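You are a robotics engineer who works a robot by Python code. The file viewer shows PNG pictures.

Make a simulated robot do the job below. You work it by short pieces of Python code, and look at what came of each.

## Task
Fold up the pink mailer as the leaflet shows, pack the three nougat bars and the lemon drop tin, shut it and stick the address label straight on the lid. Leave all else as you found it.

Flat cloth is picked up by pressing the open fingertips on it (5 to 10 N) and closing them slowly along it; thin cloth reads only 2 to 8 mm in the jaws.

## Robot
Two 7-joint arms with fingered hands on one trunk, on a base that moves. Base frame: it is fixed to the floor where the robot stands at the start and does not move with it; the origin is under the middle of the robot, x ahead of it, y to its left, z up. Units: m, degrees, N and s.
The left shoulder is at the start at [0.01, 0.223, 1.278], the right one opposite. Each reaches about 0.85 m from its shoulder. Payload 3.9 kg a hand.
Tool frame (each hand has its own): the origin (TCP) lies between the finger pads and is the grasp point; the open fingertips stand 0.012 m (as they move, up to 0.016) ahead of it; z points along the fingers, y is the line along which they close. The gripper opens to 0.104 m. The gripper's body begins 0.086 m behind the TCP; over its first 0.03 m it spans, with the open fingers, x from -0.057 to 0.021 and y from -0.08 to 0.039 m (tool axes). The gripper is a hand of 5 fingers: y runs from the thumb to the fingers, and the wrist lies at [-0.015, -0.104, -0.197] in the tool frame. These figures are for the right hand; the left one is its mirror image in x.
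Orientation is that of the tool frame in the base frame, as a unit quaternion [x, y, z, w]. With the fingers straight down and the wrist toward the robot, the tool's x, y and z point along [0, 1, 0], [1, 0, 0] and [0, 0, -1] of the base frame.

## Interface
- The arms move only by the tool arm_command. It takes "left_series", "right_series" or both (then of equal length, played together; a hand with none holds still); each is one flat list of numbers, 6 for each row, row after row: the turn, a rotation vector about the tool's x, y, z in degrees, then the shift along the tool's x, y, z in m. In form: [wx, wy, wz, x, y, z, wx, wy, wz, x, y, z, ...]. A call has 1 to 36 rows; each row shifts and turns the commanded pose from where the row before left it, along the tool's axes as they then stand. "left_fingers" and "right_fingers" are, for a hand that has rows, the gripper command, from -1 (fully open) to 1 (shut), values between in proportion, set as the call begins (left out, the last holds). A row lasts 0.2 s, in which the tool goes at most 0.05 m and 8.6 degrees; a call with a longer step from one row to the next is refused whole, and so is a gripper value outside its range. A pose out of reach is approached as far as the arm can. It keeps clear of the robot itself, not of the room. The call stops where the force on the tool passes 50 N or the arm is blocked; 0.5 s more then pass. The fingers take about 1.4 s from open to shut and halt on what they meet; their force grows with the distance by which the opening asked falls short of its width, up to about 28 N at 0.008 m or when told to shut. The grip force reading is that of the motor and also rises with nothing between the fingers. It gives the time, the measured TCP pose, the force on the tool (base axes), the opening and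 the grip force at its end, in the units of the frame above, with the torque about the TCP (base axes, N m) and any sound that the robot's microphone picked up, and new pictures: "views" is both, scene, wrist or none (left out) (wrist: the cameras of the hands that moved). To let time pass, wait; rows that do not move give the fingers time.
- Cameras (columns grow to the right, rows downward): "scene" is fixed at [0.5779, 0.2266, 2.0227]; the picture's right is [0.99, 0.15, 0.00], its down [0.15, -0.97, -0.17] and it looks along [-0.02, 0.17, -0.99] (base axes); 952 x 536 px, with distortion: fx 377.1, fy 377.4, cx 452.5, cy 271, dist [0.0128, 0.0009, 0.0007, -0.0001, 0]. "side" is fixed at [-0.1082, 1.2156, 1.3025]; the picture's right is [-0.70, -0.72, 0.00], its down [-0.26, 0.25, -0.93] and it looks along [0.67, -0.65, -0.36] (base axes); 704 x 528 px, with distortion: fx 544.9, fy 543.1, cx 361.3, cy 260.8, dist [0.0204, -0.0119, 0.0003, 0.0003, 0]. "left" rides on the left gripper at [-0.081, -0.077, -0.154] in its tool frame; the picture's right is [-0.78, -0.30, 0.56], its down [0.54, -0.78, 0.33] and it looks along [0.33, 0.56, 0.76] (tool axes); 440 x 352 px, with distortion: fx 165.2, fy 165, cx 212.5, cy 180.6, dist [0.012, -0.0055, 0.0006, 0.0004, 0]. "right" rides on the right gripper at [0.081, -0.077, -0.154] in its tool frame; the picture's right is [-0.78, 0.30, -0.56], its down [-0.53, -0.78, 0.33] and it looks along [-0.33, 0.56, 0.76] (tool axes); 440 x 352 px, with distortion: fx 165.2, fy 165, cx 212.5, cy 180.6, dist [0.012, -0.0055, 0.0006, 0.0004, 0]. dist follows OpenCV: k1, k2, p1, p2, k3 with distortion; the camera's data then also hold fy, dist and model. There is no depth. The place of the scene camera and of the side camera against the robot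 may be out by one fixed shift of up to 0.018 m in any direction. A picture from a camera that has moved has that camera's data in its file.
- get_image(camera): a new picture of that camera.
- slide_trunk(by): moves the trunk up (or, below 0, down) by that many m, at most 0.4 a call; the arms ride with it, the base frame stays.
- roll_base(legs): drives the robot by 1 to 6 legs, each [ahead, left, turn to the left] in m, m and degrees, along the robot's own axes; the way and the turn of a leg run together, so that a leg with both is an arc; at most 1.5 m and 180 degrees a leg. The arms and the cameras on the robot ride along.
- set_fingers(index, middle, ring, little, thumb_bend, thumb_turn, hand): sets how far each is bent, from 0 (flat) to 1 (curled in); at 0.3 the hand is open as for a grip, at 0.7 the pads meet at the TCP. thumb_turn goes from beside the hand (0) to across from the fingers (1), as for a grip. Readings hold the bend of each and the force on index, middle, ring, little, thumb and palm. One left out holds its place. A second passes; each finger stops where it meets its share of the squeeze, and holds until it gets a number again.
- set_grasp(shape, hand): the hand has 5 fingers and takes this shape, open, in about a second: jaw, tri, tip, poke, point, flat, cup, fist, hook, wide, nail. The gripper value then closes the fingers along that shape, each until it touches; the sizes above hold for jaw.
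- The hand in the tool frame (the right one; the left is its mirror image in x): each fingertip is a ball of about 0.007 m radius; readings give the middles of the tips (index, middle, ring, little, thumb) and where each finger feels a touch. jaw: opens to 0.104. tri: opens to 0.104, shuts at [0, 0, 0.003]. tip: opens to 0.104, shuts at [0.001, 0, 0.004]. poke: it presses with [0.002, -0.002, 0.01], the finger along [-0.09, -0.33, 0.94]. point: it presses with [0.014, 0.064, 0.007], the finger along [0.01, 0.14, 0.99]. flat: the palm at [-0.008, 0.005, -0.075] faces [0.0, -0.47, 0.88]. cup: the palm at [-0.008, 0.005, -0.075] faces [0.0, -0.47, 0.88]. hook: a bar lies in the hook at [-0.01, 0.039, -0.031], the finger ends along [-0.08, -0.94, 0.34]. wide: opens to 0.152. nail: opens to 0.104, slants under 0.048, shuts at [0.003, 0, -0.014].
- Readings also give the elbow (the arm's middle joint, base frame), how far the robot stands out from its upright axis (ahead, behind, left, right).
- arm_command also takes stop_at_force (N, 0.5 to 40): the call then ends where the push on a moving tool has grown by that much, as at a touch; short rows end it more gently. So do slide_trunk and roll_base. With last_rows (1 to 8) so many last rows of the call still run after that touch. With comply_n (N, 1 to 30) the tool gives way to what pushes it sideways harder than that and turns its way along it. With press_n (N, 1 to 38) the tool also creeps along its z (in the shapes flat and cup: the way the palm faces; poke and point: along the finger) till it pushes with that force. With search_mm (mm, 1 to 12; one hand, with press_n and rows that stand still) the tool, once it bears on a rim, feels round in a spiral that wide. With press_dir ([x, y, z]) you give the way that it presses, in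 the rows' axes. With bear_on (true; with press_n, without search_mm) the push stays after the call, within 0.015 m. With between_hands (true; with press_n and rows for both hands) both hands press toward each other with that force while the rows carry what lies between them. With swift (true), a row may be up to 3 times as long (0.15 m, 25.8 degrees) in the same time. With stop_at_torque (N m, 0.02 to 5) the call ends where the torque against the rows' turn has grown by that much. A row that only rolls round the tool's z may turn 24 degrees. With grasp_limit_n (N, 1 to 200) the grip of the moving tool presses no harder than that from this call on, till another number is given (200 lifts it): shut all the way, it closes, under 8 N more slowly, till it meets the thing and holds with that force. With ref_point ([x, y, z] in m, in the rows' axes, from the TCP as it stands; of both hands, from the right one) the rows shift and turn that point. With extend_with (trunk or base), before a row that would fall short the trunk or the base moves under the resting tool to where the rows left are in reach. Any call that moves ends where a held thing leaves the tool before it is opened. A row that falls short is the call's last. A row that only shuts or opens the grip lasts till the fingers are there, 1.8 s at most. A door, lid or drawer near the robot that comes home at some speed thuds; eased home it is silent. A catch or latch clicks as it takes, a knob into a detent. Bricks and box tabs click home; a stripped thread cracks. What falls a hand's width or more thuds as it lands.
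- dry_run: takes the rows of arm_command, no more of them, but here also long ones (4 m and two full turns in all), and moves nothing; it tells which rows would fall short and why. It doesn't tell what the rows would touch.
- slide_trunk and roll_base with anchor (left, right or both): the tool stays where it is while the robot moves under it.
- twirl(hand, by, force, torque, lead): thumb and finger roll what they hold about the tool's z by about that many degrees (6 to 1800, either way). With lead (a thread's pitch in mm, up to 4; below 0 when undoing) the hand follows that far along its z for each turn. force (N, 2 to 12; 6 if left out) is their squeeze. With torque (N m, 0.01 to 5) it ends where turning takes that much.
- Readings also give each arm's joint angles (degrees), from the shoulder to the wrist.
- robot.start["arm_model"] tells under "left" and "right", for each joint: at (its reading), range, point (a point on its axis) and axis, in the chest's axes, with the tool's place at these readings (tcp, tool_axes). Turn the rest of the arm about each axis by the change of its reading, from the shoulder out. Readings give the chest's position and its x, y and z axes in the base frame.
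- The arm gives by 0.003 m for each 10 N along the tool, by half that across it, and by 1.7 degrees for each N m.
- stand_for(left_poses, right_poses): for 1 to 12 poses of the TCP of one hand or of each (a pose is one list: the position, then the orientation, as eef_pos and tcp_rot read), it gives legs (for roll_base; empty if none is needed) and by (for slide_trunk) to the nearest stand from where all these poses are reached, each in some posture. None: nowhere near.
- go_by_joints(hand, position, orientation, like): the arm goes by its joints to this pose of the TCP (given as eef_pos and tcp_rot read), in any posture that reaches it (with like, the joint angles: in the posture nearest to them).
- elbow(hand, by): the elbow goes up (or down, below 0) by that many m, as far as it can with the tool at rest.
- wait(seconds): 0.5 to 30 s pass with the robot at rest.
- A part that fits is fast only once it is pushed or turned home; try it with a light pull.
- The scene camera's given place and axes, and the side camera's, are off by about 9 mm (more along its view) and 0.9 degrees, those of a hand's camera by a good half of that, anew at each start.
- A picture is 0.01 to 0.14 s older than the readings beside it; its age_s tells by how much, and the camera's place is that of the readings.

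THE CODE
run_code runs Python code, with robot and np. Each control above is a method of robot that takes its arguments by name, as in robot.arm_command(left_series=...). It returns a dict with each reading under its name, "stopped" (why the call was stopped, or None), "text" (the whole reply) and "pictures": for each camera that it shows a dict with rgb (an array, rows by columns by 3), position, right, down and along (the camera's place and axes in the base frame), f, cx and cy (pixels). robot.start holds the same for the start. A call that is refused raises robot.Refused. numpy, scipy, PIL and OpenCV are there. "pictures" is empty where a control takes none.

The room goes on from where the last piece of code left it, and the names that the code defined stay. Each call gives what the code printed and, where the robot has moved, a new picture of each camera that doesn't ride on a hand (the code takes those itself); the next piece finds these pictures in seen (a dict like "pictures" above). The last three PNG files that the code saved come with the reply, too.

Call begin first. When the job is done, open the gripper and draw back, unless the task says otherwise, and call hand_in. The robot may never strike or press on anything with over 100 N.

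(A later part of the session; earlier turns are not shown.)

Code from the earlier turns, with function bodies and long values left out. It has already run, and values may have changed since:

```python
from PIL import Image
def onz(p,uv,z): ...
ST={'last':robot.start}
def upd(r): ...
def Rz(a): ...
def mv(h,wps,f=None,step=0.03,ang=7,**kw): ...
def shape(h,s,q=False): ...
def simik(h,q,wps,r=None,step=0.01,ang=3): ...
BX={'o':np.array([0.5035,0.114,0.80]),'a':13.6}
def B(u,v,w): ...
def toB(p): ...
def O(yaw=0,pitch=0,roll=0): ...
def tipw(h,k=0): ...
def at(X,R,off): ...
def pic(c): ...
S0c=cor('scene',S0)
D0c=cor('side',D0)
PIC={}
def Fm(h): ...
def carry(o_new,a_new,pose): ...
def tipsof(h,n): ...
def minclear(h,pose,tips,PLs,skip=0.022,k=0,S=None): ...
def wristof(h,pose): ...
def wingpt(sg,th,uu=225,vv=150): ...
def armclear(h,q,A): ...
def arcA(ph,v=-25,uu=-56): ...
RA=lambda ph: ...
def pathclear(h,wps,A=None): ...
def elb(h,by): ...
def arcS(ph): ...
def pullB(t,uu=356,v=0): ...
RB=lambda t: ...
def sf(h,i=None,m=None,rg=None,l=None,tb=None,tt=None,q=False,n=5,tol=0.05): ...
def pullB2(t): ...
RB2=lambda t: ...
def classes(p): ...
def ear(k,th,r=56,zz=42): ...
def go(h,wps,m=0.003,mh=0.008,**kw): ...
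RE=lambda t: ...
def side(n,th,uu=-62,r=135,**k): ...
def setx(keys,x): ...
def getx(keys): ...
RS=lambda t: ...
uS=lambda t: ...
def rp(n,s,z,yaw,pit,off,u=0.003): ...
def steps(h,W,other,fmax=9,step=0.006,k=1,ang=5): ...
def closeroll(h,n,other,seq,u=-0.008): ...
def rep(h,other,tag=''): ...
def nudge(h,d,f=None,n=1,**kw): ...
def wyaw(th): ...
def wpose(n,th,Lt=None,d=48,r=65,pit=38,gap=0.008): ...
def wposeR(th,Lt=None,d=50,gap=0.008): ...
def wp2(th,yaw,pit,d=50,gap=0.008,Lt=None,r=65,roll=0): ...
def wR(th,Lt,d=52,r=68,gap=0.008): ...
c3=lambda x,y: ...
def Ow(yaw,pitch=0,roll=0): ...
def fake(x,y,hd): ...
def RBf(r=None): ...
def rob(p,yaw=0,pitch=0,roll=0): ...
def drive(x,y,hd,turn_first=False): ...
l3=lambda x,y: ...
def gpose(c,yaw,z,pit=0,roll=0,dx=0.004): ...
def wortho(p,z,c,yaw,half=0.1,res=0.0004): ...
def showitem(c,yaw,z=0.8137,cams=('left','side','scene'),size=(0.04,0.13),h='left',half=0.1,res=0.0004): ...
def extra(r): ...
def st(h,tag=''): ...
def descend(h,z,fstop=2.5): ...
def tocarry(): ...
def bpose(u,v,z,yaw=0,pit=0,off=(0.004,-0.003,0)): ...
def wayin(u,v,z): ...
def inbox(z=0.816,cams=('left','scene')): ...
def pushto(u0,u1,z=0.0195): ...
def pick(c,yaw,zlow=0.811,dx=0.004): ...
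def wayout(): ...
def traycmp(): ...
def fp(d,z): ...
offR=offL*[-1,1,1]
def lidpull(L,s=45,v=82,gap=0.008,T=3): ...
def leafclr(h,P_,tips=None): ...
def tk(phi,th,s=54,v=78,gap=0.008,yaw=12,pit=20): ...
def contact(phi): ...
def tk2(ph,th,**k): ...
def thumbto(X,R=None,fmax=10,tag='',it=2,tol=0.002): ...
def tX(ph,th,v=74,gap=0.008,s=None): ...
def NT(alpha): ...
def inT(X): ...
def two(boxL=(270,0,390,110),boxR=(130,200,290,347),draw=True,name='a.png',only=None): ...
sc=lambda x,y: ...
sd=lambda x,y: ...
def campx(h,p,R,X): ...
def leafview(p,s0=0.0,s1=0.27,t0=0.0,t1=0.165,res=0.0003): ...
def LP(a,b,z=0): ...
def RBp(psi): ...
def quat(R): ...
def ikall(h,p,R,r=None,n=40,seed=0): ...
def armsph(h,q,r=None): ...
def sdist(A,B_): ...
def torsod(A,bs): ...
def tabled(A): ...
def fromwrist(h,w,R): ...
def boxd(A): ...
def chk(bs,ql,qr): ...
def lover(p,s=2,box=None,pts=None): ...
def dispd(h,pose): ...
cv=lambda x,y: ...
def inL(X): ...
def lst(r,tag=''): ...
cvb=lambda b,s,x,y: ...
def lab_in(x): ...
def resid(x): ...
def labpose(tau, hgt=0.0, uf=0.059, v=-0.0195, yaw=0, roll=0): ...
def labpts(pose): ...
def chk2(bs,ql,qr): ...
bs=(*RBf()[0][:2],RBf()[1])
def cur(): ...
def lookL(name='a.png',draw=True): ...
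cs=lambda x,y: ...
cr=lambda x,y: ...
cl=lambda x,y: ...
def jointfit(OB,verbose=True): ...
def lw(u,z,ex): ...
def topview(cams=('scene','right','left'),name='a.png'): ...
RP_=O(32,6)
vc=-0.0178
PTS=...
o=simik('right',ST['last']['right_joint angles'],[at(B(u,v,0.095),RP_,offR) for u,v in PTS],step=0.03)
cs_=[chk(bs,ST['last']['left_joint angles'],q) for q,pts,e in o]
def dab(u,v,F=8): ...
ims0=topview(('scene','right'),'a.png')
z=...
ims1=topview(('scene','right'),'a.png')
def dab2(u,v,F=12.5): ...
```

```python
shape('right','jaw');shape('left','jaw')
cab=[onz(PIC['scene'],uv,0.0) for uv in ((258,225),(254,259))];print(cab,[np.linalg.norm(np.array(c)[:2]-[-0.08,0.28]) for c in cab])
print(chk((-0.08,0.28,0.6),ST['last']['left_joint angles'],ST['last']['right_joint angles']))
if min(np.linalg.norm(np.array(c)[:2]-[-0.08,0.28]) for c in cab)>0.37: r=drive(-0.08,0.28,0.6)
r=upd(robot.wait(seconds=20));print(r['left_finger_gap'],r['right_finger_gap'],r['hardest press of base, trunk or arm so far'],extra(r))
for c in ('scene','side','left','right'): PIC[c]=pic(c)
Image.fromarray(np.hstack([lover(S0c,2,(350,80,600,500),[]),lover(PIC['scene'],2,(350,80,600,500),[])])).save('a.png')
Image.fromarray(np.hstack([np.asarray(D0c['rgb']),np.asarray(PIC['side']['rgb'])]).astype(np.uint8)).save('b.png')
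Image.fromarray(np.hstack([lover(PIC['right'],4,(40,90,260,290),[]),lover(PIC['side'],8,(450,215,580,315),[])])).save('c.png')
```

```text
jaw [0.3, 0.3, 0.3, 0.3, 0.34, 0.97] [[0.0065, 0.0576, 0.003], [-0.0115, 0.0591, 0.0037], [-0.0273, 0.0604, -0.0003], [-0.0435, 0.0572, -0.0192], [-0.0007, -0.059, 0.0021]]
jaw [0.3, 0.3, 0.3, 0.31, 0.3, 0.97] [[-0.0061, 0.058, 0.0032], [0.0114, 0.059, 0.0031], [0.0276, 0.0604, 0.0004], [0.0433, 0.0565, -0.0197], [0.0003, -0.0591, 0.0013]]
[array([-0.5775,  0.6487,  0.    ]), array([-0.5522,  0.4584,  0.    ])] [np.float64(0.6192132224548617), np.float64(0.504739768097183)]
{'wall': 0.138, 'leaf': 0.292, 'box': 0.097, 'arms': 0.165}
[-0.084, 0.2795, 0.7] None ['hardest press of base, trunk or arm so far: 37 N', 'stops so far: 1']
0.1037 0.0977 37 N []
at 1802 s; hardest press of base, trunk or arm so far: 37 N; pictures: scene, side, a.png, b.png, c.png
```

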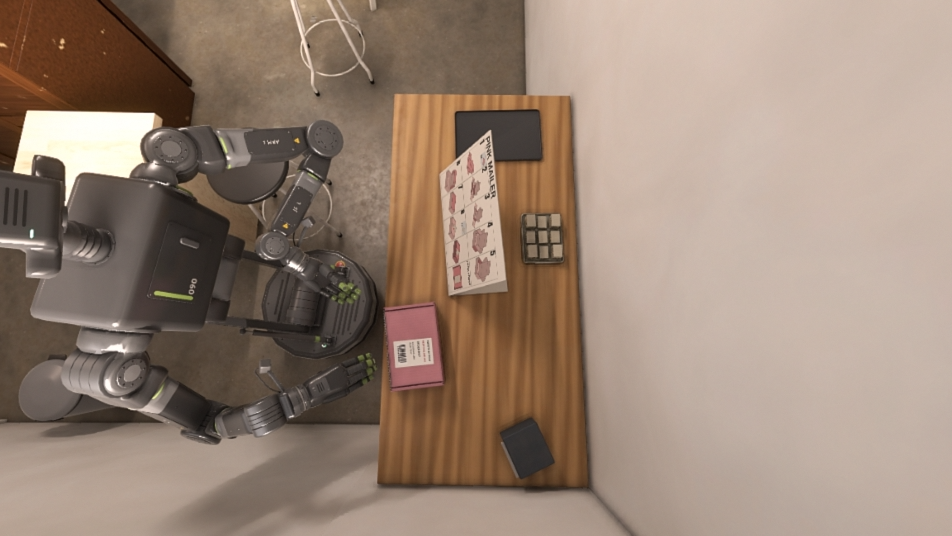

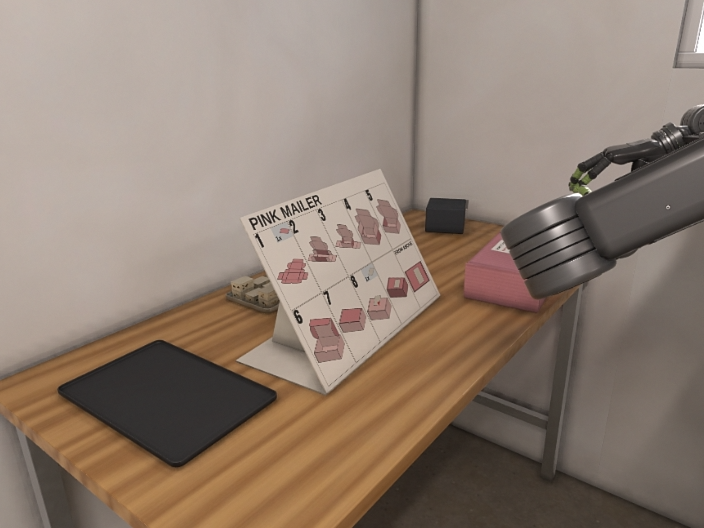

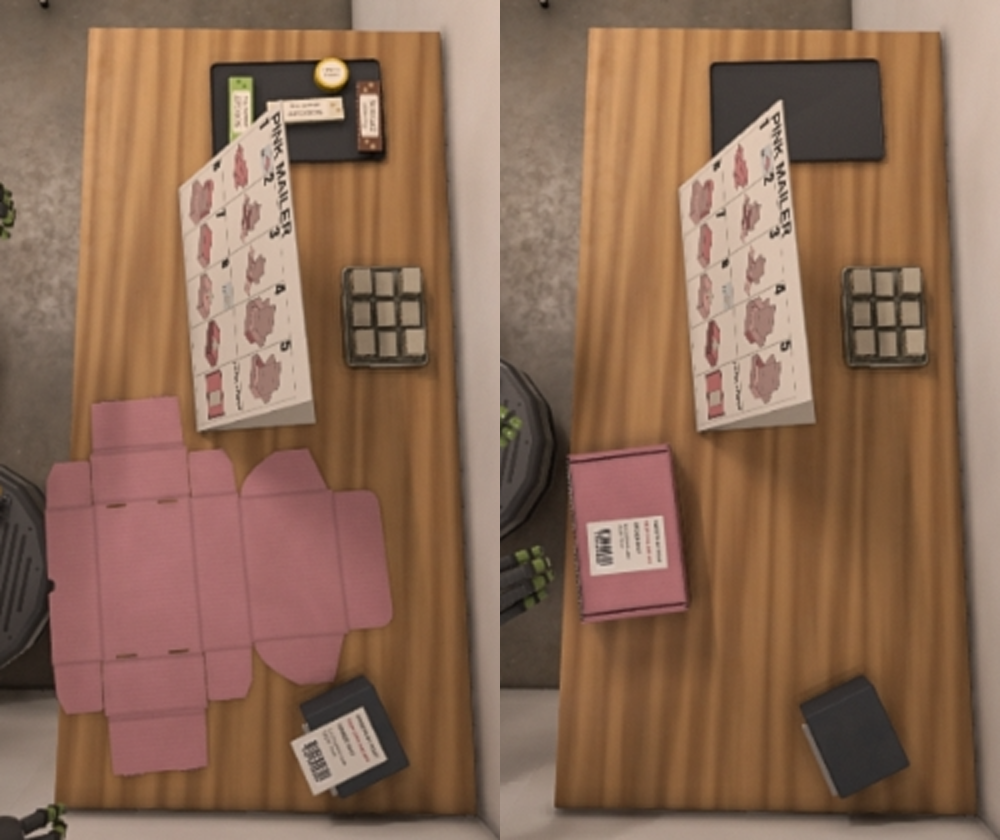

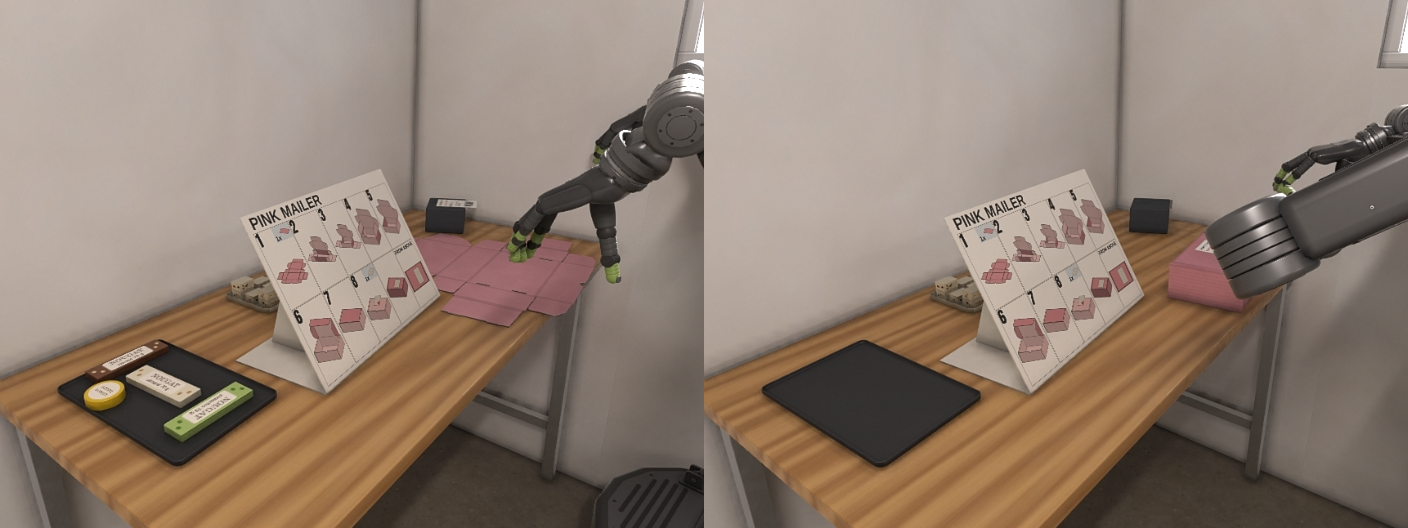

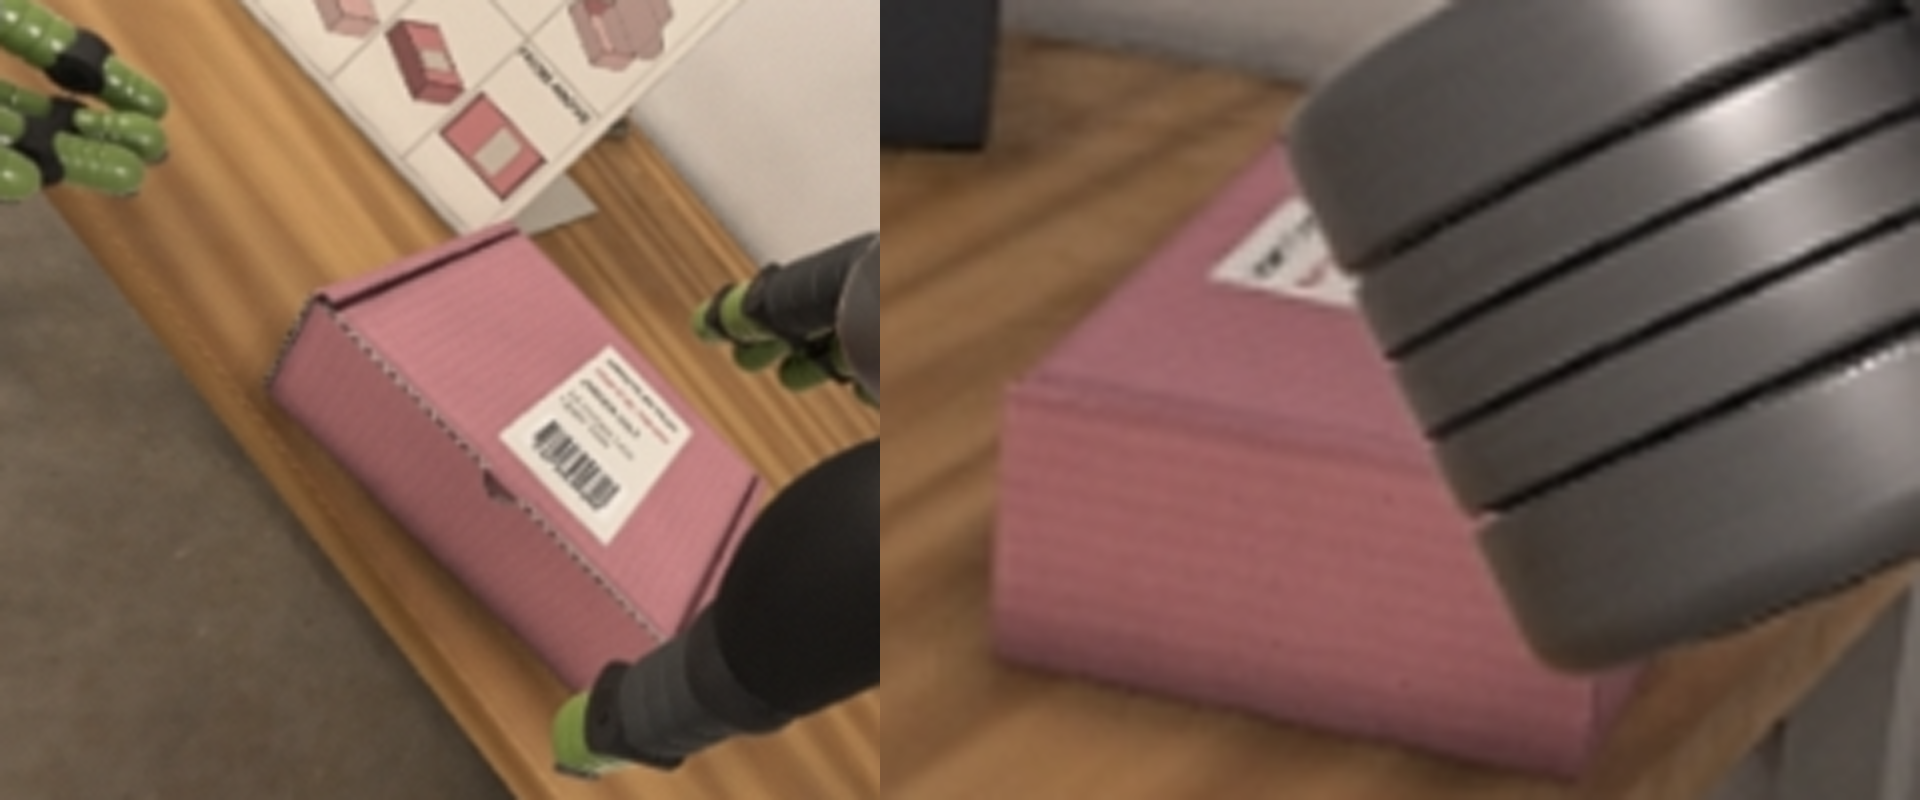

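Request:
hand_in()

```text
Handed in.
```

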